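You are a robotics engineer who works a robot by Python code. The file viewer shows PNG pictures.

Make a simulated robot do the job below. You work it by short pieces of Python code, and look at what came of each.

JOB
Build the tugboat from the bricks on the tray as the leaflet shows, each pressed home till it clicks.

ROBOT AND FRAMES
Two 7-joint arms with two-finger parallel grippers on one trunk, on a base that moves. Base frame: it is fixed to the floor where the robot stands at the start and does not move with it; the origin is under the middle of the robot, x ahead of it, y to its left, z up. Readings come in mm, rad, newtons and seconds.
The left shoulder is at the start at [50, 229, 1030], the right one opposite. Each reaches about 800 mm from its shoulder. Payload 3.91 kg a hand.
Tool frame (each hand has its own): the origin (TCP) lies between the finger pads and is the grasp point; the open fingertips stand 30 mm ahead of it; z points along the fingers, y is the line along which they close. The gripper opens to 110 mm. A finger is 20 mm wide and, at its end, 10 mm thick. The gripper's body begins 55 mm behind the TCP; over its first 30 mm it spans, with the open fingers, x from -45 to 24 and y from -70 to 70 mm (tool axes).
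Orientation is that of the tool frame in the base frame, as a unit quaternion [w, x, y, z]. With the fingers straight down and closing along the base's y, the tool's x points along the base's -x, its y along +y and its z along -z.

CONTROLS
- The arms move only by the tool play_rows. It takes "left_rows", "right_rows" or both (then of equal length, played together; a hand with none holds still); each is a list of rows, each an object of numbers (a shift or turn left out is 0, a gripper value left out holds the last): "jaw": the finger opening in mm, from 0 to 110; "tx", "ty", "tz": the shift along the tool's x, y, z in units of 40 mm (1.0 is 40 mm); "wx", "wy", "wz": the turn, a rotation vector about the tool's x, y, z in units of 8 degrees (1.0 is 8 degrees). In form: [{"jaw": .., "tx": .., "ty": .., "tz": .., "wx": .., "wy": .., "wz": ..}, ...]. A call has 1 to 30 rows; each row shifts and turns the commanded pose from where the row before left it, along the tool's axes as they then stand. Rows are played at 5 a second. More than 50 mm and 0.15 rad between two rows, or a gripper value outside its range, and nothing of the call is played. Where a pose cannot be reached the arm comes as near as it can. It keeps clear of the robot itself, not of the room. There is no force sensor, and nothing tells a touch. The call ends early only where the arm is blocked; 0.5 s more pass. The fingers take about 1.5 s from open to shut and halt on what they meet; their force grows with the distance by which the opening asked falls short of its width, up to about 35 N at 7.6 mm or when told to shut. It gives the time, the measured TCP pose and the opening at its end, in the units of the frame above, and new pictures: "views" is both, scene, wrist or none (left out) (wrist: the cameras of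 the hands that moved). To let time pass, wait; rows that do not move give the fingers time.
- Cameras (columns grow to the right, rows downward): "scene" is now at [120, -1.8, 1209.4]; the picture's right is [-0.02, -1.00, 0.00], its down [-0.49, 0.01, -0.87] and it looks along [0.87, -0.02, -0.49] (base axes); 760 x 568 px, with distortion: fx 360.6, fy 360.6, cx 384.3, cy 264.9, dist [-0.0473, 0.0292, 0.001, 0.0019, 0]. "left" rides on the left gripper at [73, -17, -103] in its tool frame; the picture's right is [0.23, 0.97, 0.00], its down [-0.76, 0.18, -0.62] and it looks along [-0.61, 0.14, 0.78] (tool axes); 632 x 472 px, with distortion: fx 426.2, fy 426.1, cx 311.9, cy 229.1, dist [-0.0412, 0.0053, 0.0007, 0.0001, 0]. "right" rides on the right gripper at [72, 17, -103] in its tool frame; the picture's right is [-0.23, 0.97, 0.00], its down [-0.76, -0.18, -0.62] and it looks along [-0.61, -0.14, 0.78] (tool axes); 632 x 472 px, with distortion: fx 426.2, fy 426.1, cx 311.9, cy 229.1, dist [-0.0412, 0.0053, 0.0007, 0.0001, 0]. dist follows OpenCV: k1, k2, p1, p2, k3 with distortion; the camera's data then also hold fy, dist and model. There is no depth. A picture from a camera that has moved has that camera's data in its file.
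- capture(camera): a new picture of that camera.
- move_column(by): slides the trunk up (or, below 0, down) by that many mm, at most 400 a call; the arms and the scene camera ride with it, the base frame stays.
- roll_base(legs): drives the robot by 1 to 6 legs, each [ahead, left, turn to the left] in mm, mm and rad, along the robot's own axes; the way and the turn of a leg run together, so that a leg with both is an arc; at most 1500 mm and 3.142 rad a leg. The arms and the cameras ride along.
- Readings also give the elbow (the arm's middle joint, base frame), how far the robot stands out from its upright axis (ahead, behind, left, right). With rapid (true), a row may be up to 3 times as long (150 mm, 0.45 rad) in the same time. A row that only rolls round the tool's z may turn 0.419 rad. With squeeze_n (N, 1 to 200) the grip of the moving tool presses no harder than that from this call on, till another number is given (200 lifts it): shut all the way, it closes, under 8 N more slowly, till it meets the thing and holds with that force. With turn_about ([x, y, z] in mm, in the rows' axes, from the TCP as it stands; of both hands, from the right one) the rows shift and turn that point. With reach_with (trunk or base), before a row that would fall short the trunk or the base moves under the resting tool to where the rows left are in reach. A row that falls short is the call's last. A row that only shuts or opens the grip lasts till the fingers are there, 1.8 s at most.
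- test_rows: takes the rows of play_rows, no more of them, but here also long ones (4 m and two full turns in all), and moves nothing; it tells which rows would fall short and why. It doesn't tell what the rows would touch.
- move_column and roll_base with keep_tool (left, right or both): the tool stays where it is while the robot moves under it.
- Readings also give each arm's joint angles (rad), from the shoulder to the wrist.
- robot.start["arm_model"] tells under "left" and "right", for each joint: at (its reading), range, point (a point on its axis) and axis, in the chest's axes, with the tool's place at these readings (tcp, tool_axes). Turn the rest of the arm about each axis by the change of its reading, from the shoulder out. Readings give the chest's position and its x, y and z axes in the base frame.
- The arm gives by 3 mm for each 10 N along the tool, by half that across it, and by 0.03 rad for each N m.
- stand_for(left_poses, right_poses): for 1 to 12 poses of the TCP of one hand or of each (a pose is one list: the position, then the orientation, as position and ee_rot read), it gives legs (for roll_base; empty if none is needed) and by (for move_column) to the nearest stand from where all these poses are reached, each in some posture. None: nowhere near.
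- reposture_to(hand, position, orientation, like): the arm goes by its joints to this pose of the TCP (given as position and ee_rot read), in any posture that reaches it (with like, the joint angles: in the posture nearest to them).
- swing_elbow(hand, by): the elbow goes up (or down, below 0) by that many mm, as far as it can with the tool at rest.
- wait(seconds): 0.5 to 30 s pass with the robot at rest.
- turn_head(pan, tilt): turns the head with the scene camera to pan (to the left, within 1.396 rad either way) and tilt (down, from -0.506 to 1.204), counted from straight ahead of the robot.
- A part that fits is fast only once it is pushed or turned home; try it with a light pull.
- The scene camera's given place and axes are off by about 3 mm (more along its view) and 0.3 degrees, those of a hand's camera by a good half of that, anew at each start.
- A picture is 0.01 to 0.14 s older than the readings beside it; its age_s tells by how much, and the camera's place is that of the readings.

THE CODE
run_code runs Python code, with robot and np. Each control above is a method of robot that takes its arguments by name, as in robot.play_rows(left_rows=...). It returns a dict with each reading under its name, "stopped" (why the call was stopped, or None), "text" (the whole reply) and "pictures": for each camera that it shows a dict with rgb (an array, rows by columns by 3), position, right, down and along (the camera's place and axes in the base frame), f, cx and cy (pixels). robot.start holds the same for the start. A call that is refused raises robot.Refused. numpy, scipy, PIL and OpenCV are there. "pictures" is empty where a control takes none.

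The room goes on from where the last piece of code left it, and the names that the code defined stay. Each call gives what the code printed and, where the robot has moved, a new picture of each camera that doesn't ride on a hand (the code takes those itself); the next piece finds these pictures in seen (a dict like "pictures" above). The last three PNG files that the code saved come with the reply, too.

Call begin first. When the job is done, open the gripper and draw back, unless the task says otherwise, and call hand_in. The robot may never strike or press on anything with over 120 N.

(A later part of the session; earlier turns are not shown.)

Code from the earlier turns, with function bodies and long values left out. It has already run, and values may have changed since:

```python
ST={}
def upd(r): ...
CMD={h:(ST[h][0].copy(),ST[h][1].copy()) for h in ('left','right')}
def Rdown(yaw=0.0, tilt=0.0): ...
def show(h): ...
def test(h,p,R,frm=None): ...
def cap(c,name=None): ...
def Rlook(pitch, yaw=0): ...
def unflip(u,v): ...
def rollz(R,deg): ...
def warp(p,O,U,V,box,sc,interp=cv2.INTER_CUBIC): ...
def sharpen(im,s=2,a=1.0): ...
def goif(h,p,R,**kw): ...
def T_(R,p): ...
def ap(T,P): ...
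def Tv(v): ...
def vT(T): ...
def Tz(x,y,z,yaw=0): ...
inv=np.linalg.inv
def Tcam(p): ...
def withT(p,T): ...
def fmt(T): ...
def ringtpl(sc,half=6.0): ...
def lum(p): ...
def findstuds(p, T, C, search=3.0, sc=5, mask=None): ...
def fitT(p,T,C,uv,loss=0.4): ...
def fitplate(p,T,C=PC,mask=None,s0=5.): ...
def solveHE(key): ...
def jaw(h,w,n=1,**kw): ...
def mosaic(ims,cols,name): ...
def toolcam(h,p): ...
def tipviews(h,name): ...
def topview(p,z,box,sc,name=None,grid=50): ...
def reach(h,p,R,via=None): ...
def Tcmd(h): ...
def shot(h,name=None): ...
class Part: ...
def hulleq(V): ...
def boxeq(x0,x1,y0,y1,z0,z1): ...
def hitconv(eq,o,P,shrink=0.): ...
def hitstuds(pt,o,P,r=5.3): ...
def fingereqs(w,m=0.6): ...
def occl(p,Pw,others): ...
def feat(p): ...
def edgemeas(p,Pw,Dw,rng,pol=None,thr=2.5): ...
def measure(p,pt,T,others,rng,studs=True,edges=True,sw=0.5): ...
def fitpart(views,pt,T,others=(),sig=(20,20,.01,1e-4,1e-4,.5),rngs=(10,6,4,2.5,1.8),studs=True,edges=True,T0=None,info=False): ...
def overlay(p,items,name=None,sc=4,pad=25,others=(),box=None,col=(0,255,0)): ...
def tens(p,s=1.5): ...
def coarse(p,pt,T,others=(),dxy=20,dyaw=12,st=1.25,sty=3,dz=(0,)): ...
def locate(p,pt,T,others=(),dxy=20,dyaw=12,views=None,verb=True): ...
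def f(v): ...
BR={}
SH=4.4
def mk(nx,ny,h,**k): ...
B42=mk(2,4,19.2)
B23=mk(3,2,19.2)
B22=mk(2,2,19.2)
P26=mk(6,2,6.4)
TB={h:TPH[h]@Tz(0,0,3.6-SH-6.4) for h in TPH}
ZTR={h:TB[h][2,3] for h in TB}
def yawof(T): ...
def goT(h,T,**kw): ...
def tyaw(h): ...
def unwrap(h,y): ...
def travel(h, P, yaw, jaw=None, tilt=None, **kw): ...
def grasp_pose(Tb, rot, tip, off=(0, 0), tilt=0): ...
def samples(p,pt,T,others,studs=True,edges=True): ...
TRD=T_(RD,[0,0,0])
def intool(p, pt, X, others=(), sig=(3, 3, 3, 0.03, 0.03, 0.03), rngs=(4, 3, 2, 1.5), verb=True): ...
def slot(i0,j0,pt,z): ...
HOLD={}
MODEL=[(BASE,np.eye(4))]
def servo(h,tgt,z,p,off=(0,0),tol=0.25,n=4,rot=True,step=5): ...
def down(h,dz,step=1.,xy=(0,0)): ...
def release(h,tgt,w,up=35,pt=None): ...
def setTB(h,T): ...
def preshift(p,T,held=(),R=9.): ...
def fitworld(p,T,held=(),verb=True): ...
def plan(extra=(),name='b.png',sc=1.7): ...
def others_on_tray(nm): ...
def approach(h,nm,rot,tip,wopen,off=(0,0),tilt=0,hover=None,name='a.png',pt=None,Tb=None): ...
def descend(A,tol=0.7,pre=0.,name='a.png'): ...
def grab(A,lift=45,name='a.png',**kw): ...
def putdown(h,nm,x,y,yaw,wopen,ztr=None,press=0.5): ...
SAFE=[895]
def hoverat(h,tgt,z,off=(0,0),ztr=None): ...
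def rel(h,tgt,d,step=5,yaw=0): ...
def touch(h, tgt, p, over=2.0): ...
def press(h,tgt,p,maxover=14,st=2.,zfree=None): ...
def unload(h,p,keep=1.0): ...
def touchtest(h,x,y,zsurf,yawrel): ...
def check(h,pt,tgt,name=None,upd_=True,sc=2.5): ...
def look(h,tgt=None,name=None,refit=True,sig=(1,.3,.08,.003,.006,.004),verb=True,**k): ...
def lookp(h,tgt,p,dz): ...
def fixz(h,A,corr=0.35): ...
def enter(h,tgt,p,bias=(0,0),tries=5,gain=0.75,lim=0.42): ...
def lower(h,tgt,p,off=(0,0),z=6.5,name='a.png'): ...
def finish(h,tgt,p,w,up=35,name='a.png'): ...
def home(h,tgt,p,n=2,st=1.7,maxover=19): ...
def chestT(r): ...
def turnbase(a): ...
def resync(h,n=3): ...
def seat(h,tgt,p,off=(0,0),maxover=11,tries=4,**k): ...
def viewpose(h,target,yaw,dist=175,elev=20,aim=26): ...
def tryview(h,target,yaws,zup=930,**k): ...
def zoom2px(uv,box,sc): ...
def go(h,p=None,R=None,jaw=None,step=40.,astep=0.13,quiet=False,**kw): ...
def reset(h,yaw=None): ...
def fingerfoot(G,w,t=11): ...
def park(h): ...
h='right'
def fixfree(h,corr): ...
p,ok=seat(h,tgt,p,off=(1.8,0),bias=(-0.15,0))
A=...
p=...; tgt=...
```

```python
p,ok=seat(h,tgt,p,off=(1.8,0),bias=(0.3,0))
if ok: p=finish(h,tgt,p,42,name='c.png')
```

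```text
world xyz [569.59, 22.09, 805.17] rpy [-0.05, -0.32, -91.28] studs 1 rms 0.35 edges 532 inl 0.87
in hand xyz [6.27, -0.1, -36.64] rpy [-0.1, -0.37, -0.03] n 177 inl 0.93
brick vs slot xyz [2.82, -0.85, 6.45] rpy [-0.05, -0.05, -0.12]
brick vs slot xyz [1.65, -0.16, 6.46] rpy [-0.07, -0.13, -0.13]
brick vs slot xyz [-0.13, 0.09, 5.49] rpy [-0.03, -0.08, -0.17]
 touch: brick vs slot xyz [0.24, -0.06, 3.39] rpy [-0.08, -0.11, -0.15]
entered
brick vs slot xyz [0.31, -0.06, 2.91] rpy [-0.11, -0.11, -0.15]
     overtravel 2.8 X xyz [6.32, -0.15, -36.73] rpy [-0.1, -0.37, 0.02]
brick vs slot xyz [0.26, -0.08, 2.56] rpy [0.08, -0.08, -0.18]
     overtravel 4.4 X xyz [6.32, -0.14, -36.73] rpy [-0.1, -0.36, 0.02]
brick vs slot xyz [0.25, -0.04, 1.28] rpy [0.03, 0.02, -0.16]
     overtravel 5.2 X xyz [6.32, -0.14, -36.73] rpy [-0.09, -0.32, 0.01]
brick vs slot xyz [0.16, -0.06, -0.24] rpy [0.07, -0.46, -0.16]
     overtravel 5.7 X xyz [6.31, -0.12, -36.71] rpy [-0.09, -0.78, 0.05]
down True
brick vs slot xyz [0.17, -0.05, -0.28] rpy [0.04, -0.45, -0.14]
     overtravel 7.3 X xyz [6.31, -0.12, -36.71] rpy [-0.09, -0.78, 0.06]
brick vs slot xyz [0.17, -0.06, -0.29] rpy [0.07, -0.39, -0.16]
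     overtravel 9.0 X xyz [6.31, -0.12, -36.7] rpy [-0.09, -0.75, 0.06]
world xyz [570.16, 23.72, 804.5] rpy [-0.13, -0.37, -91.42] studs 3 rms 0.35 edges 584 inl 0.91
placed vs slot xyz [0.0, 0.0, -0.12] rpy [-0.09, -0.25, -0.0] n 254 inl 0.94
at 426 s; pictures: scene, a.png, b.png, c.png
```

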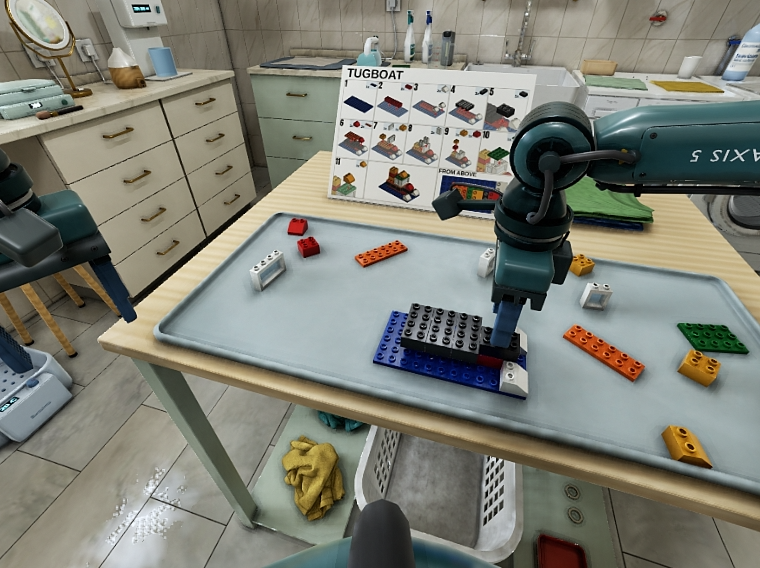

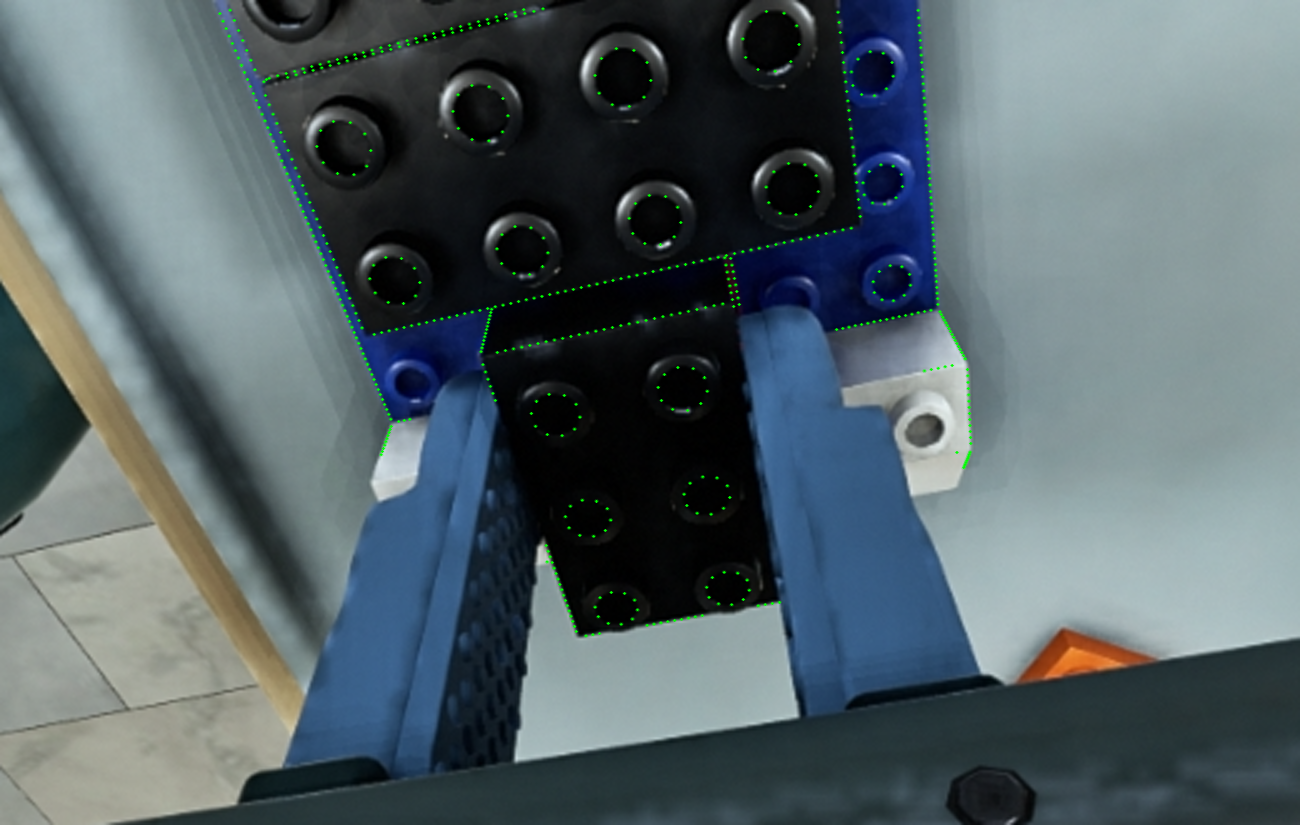

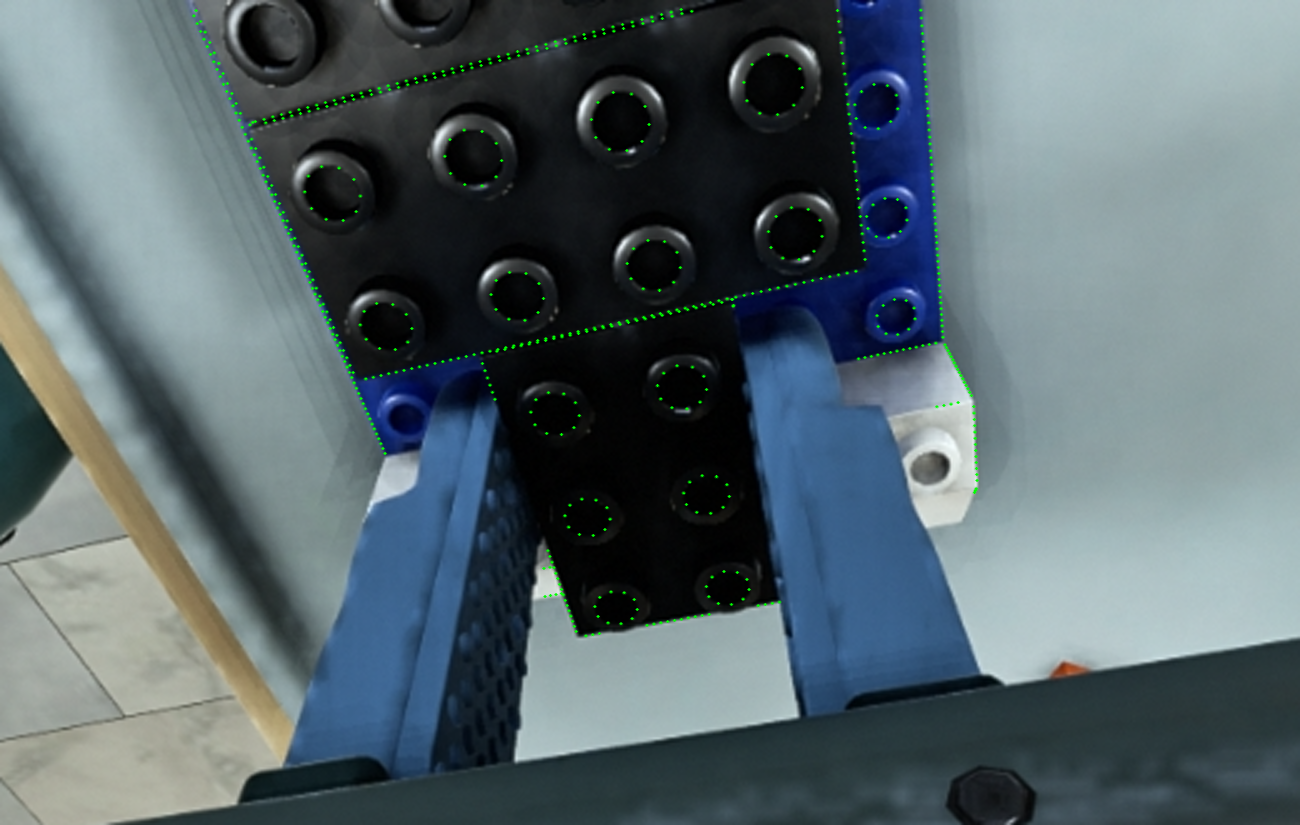

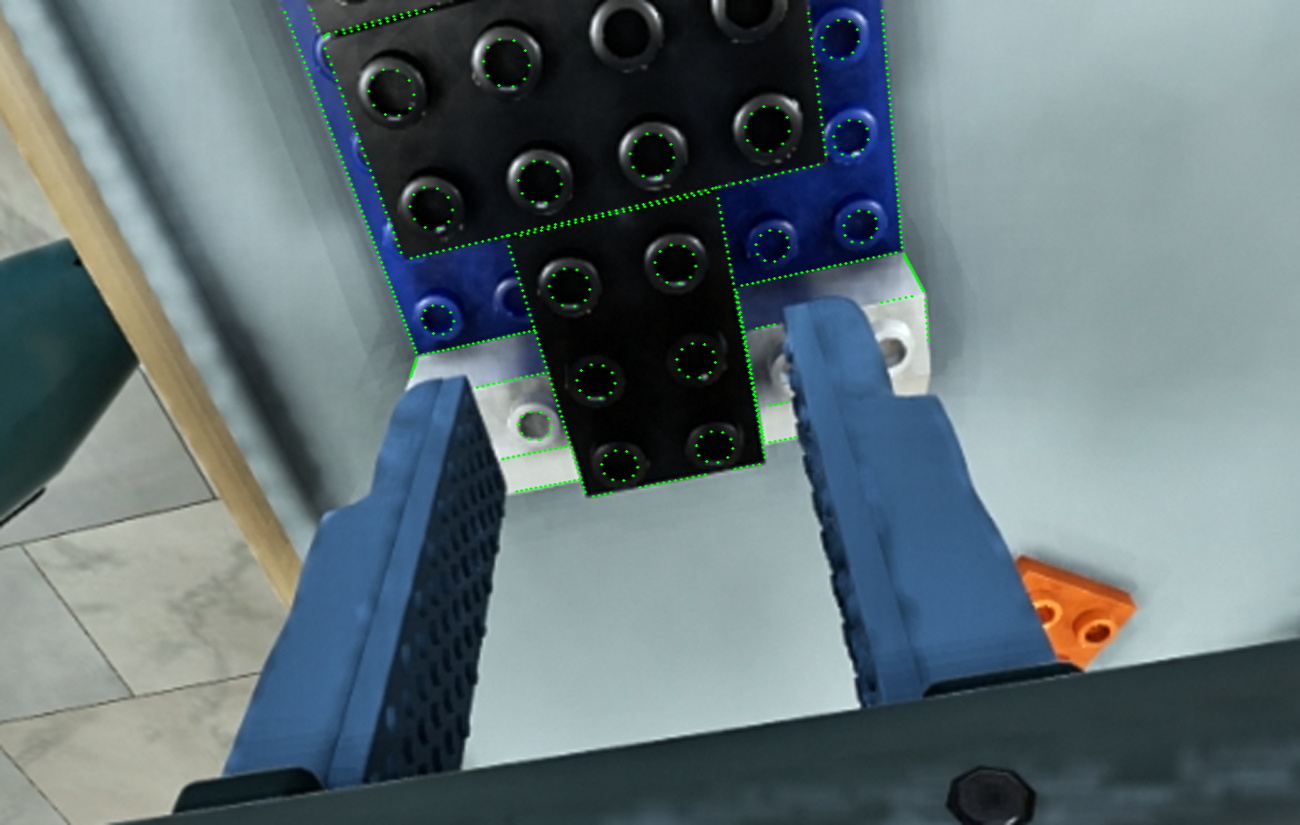

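```python
_intool=intool
def intool(p,pt,X,others=(),sig=(3,3,3,.03,.03,.03),rngs=(4,3,2,1.5),verb=True):
    if abs(X[0,0])<0.5: sig=(sig[1],sig[0],sig[2],sig[4],sig[3],sig[5])
    return _intool(p,pt,X,others,sig,rngs,verb)
A=approach(h,'orB',-90,2.4,110,off=(0,9.5))
if A: print(descend(A,tol=0.55,pre=1.5))
```

```text
right p [ 614.  -167.9  910. ] err [ 0.7 -0.6  0. ] rerr(deg) [ 0.3  -0.28  0.31] w 109.8 j [ 2.02  1.08 -1.86  1.93 -1.34  1.59 -1.44] t 428.2
high  xyz [621.43, -174.04, 804.25] rpy [-0.0, 0.0, 53.84] 582 0.99
hover xyz [620.88, -173.98, 804.7] rpy [-0.0, 0.0, 53.81] 559 0.99
grasp err xyz [0.37, 0.8, -1.68] rpy [0.0, -0.0, -0.22] 550 0.96
grasp err xyz [0.39, -0.39, -0.46] rpy [0.0, 0.0, 0.22] 549 0.98
True
at 431 s; pictures: scene, a.png
```

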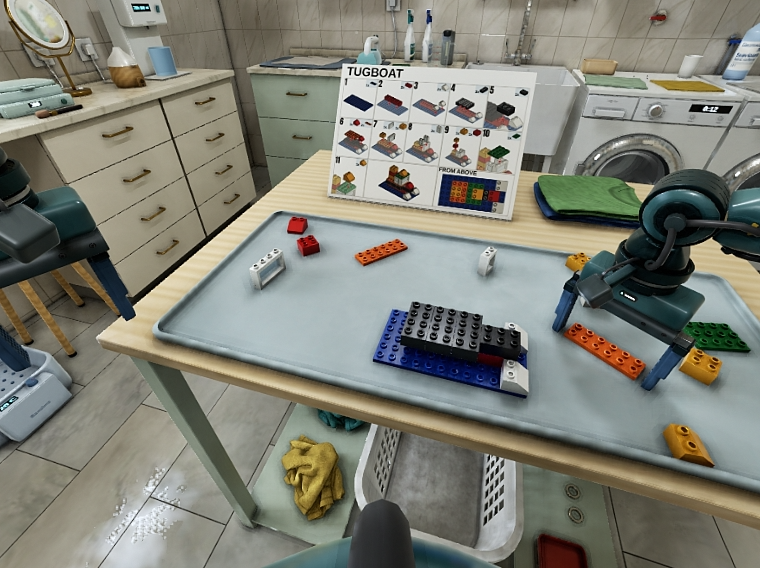

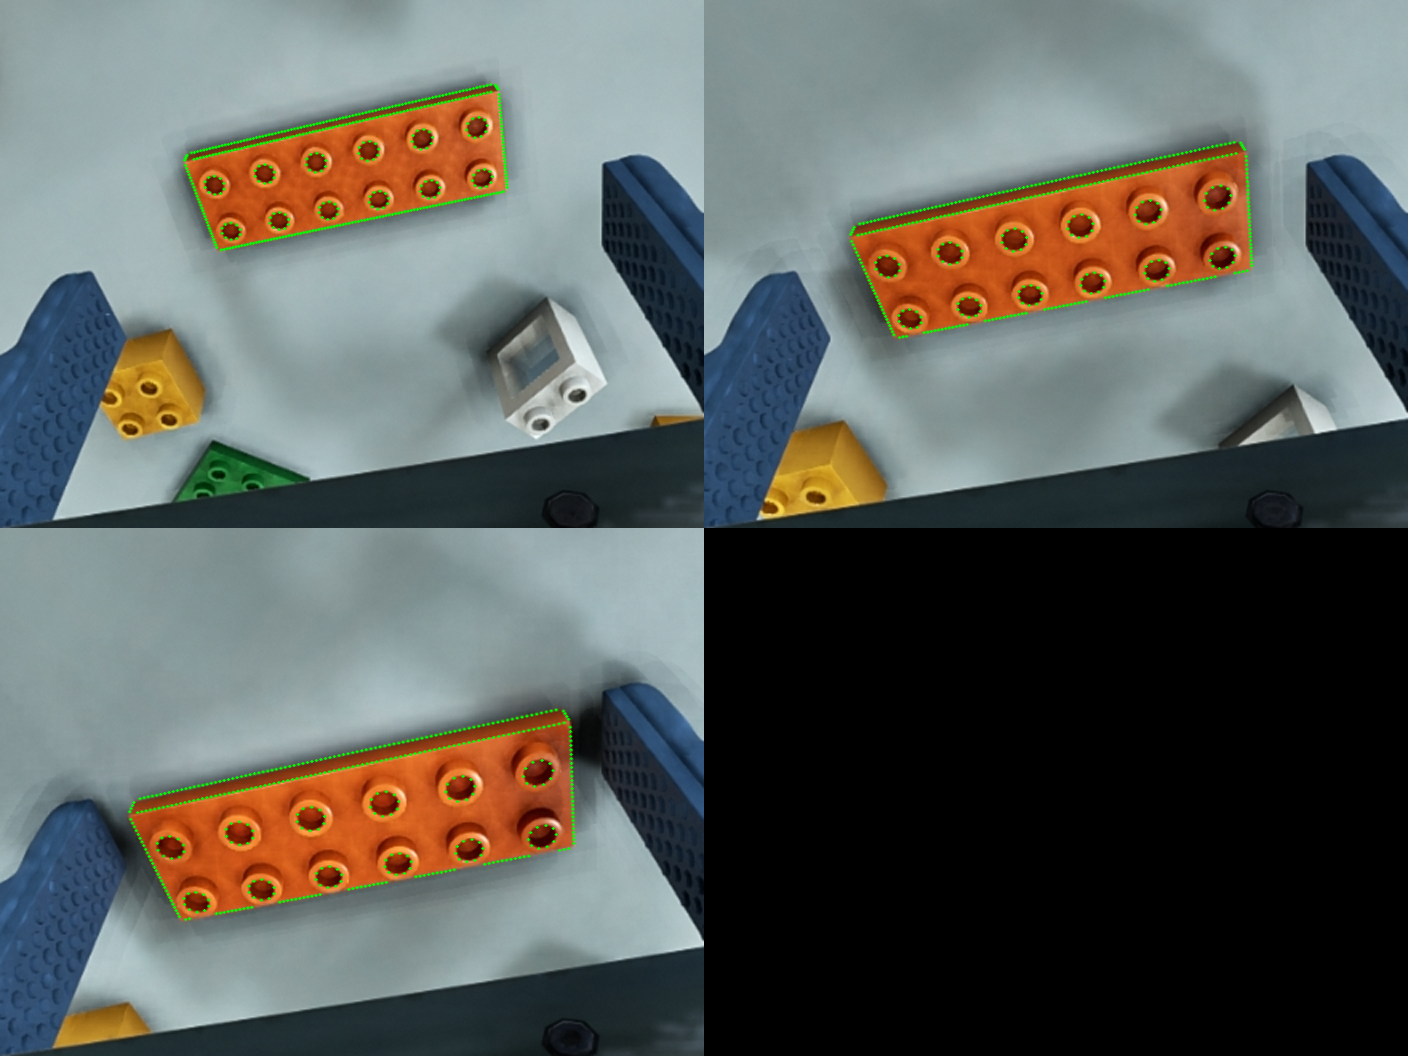

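```python
grab(A,lift=60,name='b.png'); fixfree(h,0.2)
if ST[h+'_w']>90:
    tgt=slot(2,1,P26,44.8)@Tz(0,0,0,180)
    p=hoverat(h,tgt,14)
```

```text
width 95.0
in hand xyz [10.17, -0.06, -33.11] rpy [0.89, 0.17, 90.38] n 509 inl 0.82
width 95.0
held xyz [10.05, -0.04, -32.91] rpy [0.89, 0.17, 90.38]
right p [541.8  40.2 903.6] err [-2.7 -0.3 -2.4] rerr(deg) [-0.1  -0.13  0.3 ] w 95.0 j [ 1.93  0.48 -1.76  1.87 -1.28  1.47 -1.5 ] t 437.2
brick vs slot xyz [-0.31, 2.75, 21.76] rpy [-0.02, 0.07, 0.25]
world xyz [571.3, 23.03, 806.21] rpy [-0.25, -0.07, -91.68] studs 12 rms 0.19 edges 1311 inl 0.87
in hand xyz [9.98, -0.03, -32.9] rpy [0.28, 0.24, 90.33] n 506 inl 0.99
brick vs slot xyz [0.69, -0.8, 12.02] rpy [0.03, 0.18, 0.21]
at 438 s; pictures: scene, b.png, a.png
```

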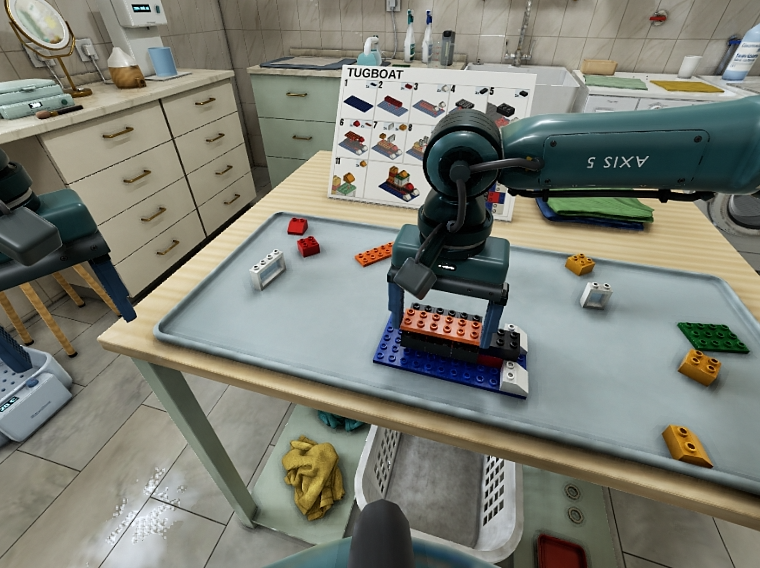

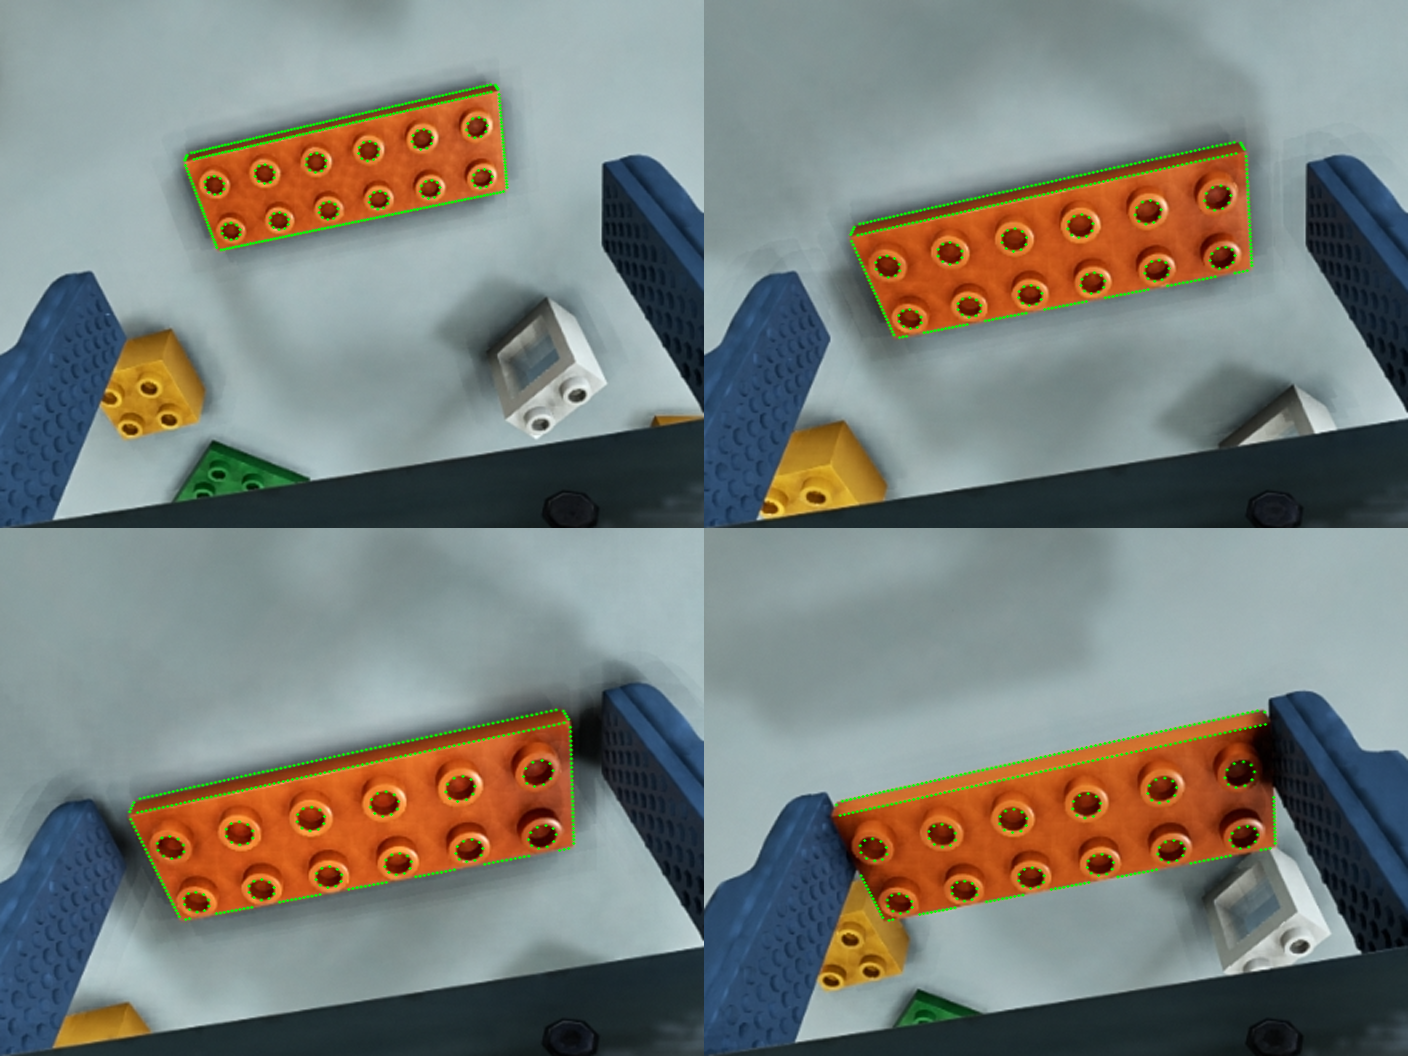

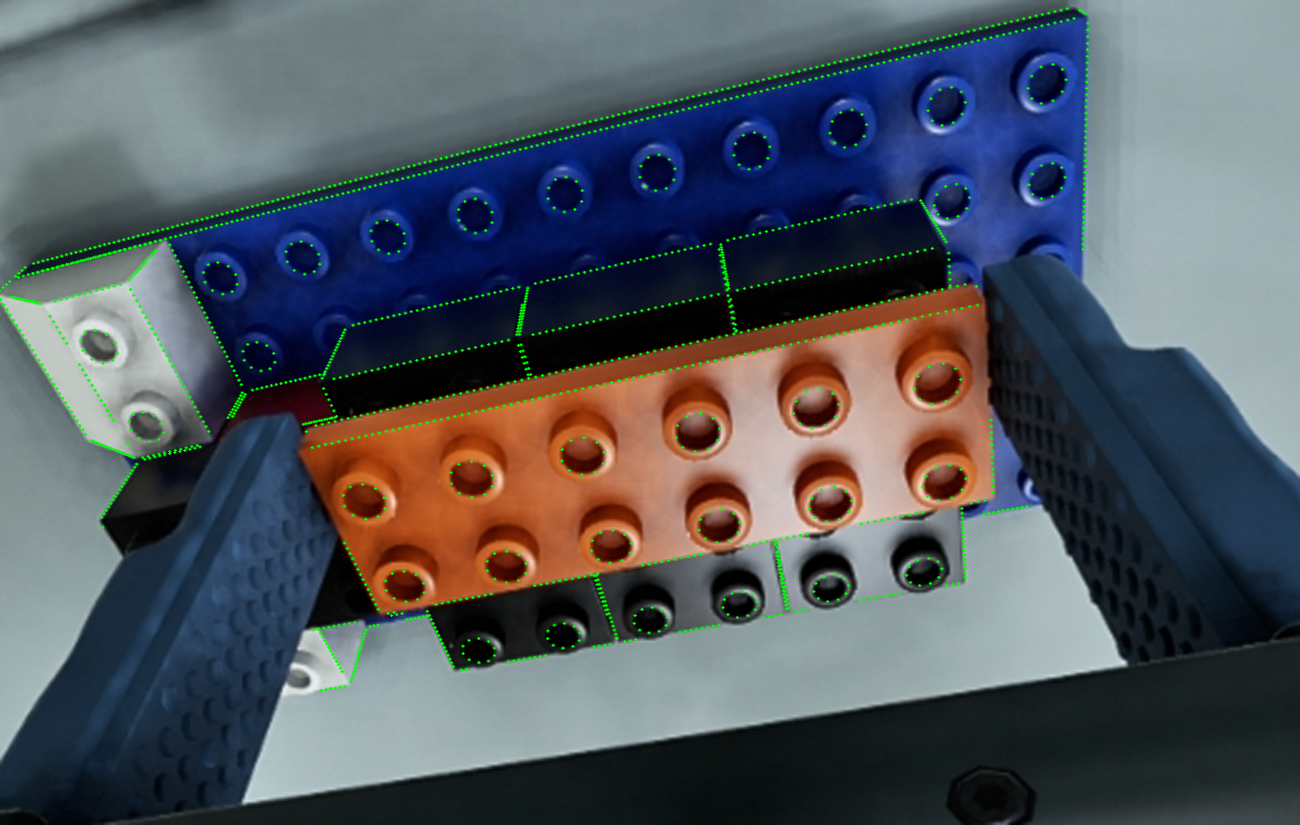

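```python
setTB(h,p['TB']); TB[h][2,3]=p['TB'][2,3]
p=lower(h,tgt,p); p,ok=enter(h,tgt,p,tries=4)
if ok:
    for k in range(2):
        down(h,1.3); p=lookp(h,tgt,p,1.3); print('     overtravel %.1f'%(TB[h][2,3]-p['TB'][2,3]),'X',fmt(TRD@p['X']))
overlay(p,p['items'],'b.png',sc=2.5,box=(60,0,580,330));
```

```text
world xyz [569.69, 23.87, 805.97] rpy [-0.24, -0.05, -91.88] studs 12 rms 0.19 edges 1305 inl 0.86
in hand xyz [10.01, -0.03, -32.89] rpy [0.08, 0.31, 90.28] n 507 inl 0.98
brick vs slot xyz [-0.86, -1.63, 6.74] rpy [-0.17, 0.25, 0.16]
brick vs slot xyz [0.24, -1.35, 6.45] rpy [-0.2, 0.21, 0.16]
brick vs slot xyz [-0.01, 0.45, 6.17] rpy [-0.1, 0.18, 0.19]
 touch: brick vs slot xyz [-0.22, -0.16, 3.53] rpy [-0.2, 0.21, 0.06]
entered
brick vs slot xyz [-0.21, -0.17, 3.39] rpy [-0.29, 0.18, 0.05]
     overtravel 2.5 X xyz [10.01, -0.02, -32.89] rpy [0.04, 0.27, 90.29]
brick vs slot xyz [-0.2, -0.16, 3.3] rpy [-0.36, 0.16, 0.05]
     overtravel 3.7 X xyz [10.01, -0.02, -32.89] rpy [0.04, 0.27, 90.28]
at 443 s; pictures: scene, a.png, b.png
```

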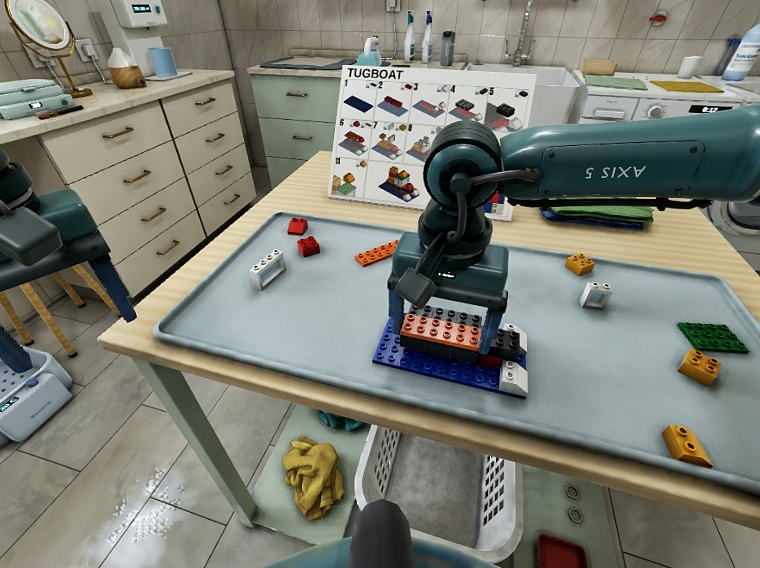

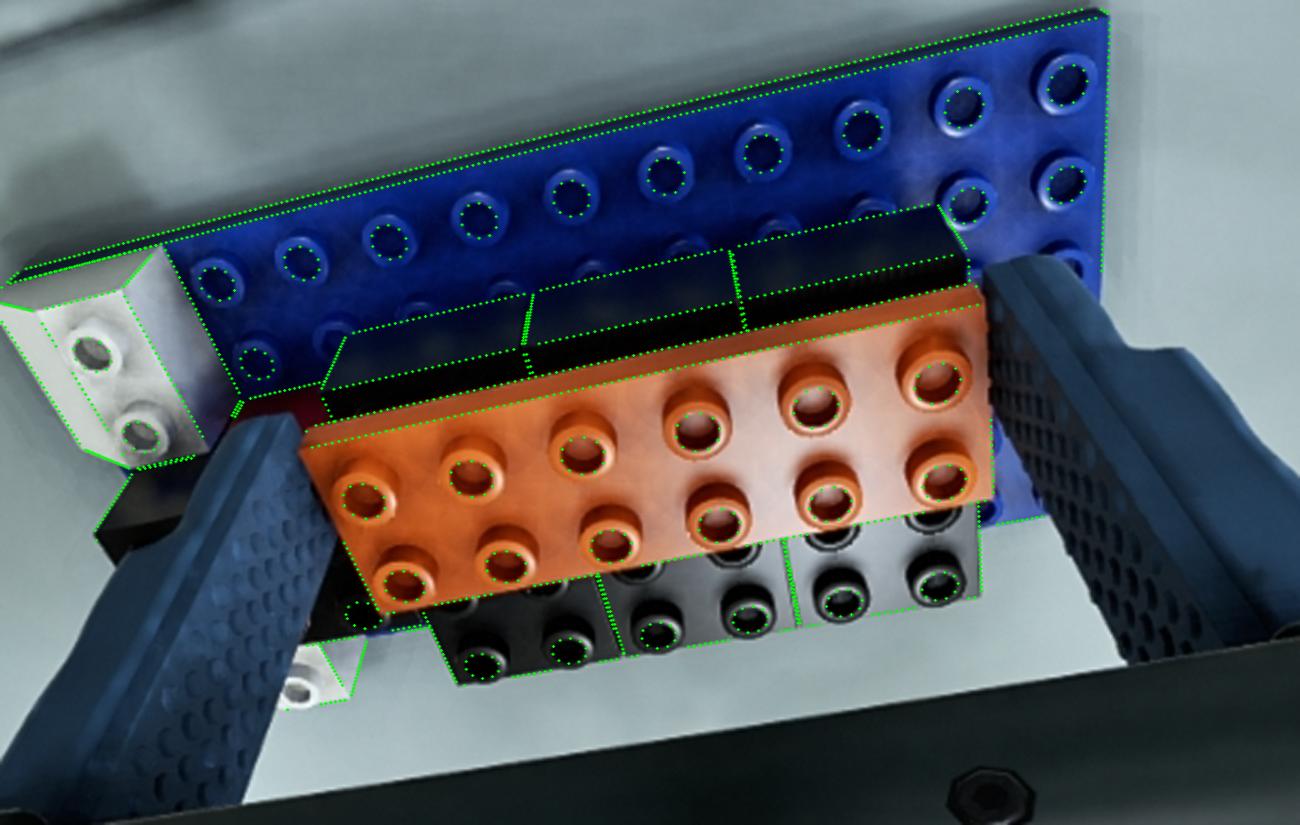

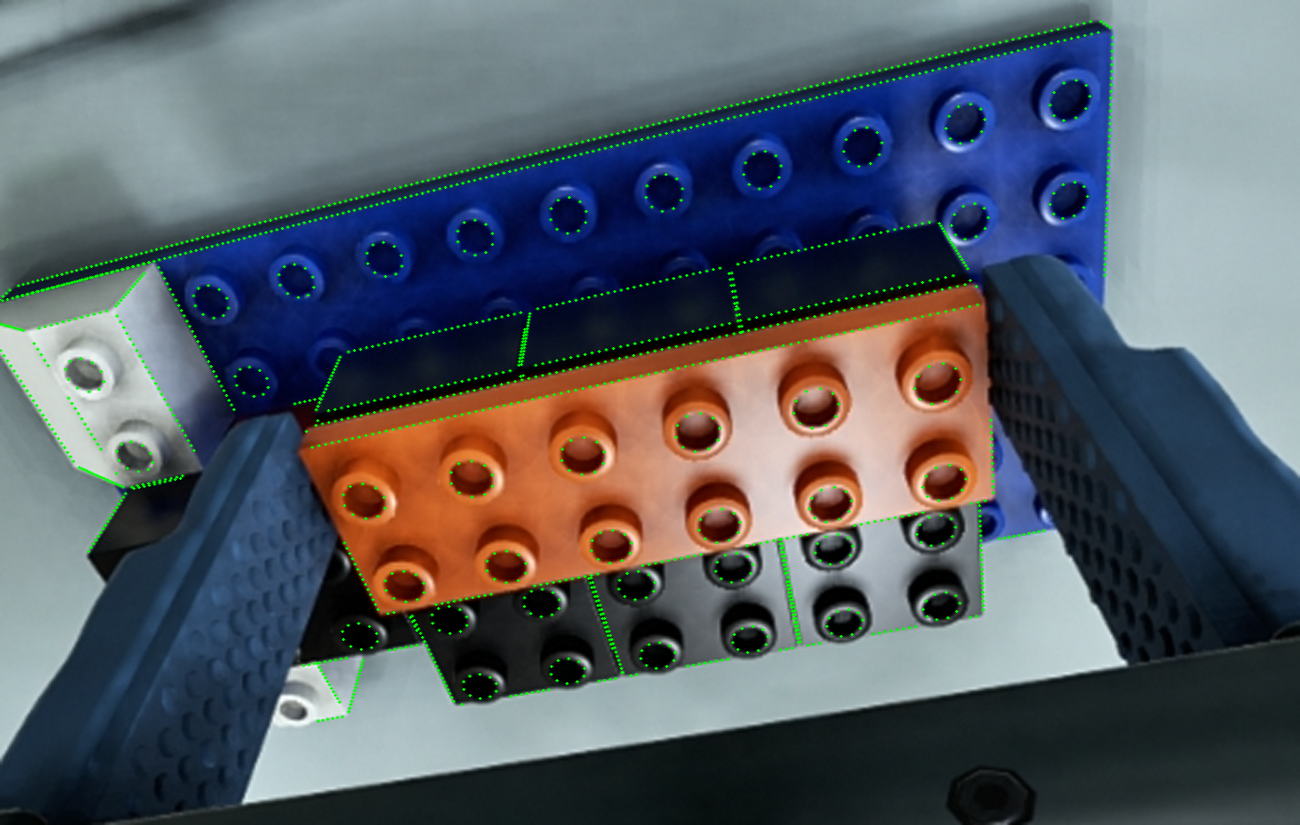

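```python
TIPX={'right':1.18,'left':1.0}
def fingerpress(h,pt,tgt,at,yawrel,maxover=18,w=4,minover=0,st=2.,inmodel=False,name='b.png'):
    zs=tgt[2,3]+pt.h+SH
    G=TB[h]@Tz(at[0],at[1],zs+TIPX[h]+8)@T_(Rdown(yawrel),[0,0,0])@Tz(0,0,-30)
    if CMD[h][0][2]<G[2,3]+4: go(h,[CMD[h][0][0],CMD[h][0][1],G[2,3]+6],step=6,quiet=True)
    if abs(ST[h+'_w']-w)>2: jaw(h,w)
    go(h,[G[0,3],G[1,3],CMD[h][0][2]],G[:3,:3],quiet=True); goT(h,G,step=6,quiet=True)
    T=TB[h]; zfree=None; hz=0 if inmodel else 3.3; last=9
    for k in range(22):
        p=shot(h); T=fitworld(p,T,[] if inmodel else [(pt,T@tgt@Tz(0,0,hz))],verb=False); tip=ap(inv(T)@p['cmd'],[[0,0,30]])[0]
        if zfree is None:
            zfree=T[2,3]; setTB(h,T); TB[h][2,3]=zfree
        gap=tip[2]-zs-TIPX[h]; over=zfree-T[2,3]; hz=min(3.4,max(gap,0)) if not inmodel else 0
        print('tip xy %.1f %.1f  gap %.2f  overtravel %.1f'%(tip[0],tip[1],gap,over))
        if over>maxover-st*0.5 or (gap<0.9 and last<0.9 and last-gap<0.12 and over>minover): break
        last=gap; d=st if (over>0.8 or gap<5) else gap-3.5
        down(h,d,step=1.2); T=Tz(0,0,-d*0.7 if over>0.8 else 0)@T
    overlay(p,[(q,T@Y) for q,Y in MODEL]+([] if inmodel else [(pt,T@tgt)]),name,sc=2.5,box=(60,0,580,330))
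    down(h,-max(over-0.5,0),step=2.5); down(h,-9,step=4); TB[h][2,3]=ZTR[h]
    return gap
setTB(h,p['TB']); unload(h,p,0.8); release(h,tgt,108,up=20); TB[h][2,3]=ZTR[h]
gap=fingerpress(h,P26,tgt,(-16,-14),90,maxover=19)
```

```text
tip xy -15.4 -14.4  gap 7.16  overtravel 0.0
tip xy -16.0 -14.5  gap 3.34  overtravel -0.2
tip xy -16.0 -14.5  gap 3.33  overtravel 1.8
tip xy -16.0 -14.5  gap 3.23  overtravel 3.7
tip xy -16.0 -14.5  gap 3.18  overtravel 5.7
tip xy -16.0 -14.5  gap 3.08  overtravel 7.6
tip xy -16.0 -14.6  gap 2.95  overtravel 9.5
tip xy -16.0 -14.5  gap 2.80  overtravel 11.3
tip xy -16.0 -14.6  gap 2.72  overtravel 13.2
tip xy -16.1 -14.6  gap -0.05  overtravel 12.5
tip xy -16.1 -14.6  gap -0.06  overtravel 14.5
at 457 s; pictures: scene, b.png
```

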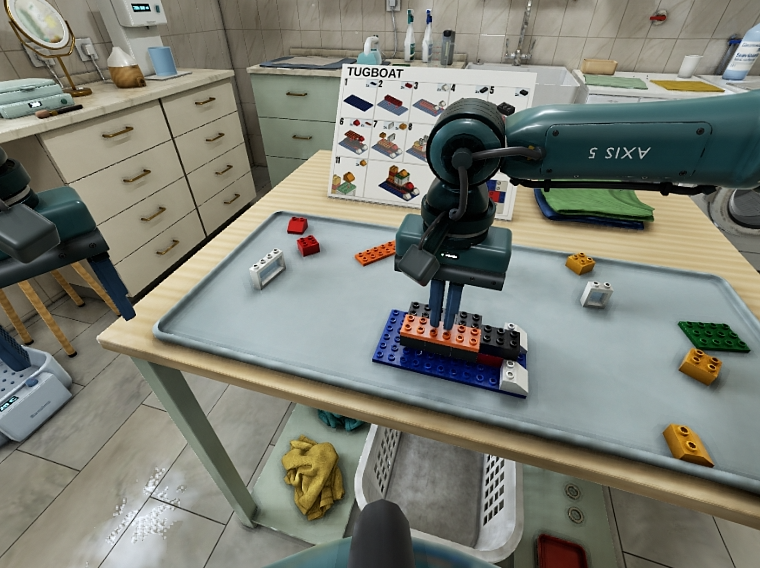

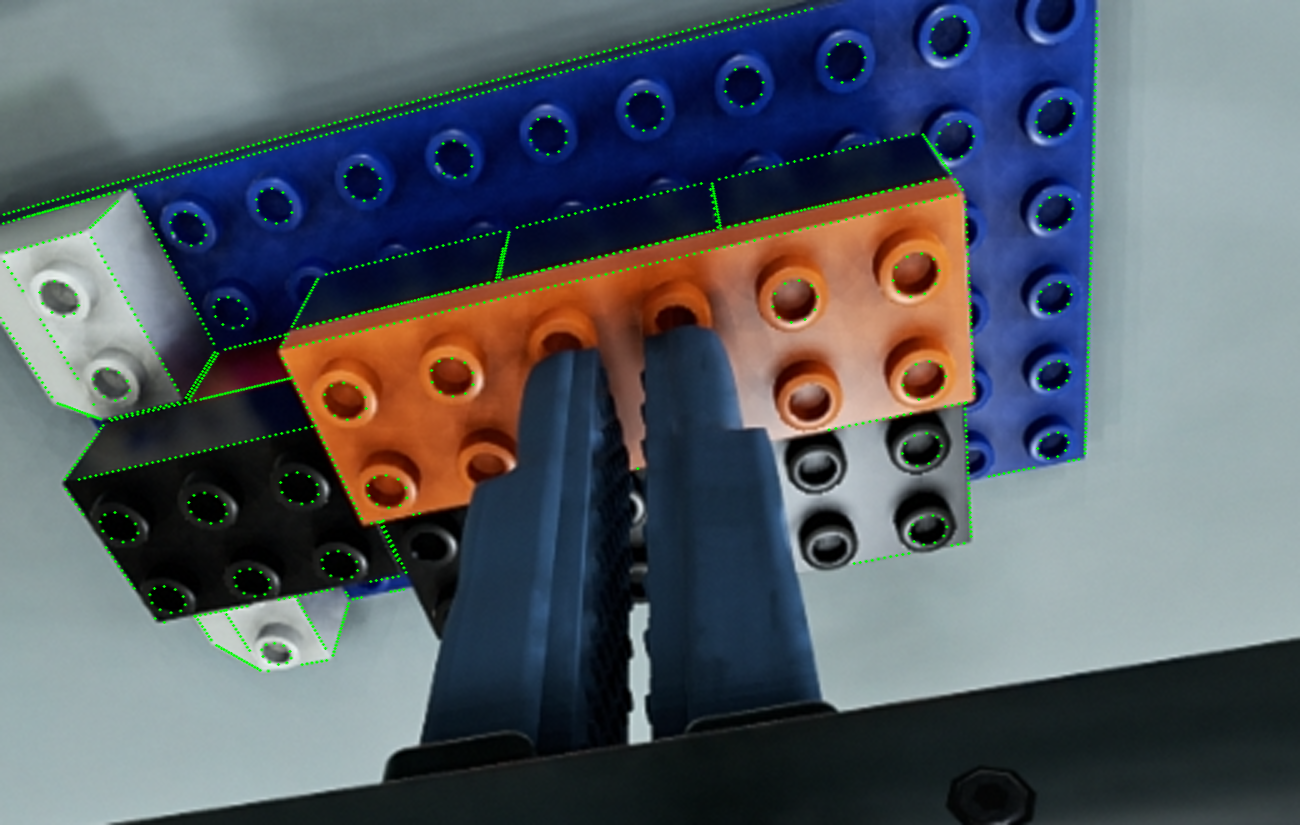

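```python
MODEL.append((P26,tgt)); SAFE[0]=915
BR['yelA']=(B22,BR['yelA'][1]@Tz(0,0,0,180))
A=approach(h,'yelA',0,13.5,41,off=(3,0))
if A and descend(A):
    grab(A,lift=50,name='b.png')
    if ST[h+'_w']>25: putdown(h,'yelA',600,-175,-100,44,ztr=920)
```

```text
right p [ 810.6 -172.5  914.9] err [ 1.1 -0.3 -0.1] rerr(deg) [-0.36 -0.06 -0.24] w 40.6 j [ 1.88  0.57 -1.99  0.82 -1.22  1.57 -0.23] t 463.0
high  xyz [810.04, -170.91, 804.25] rpy [-0.0, -0.0, -140.25] 257 0.87
hover xyz [809.65, -172.39, 804.05] rpy [-0.0, 0.0, -140.39] 255 0.93
grasp err xyz [-0.67, 0.14, 0.39] rpy [0.0, 0.0, -0.02] 250 0.92
width 30.2
in hand xyz [-3.44, -0.17, -43.29] rpy [0.13, 0.02, -0.12] n 196 inl 0.88
width 30.2
right p [ 601.7 -177.8  917.8] err [ 2.   0.6 -2.2] rerr(deg) [ 0.17 -0.28  0.29] w 30.2 j [ 2.16  1.11 -2.    1.97 -1.3   1.57 -0.32] t 470.8
right p [ 601.2 -177.7  846.9] err [1.5 0.7 0.9] rerr(deg) [ 0.17 -0.28  0.19] w 30.2 j [ 2.01  1.12 -2.05  2.02 -1.44  1.42 -0.3 ] t 473.3
at 475 s; pictures: scene, a.png, b.png
```

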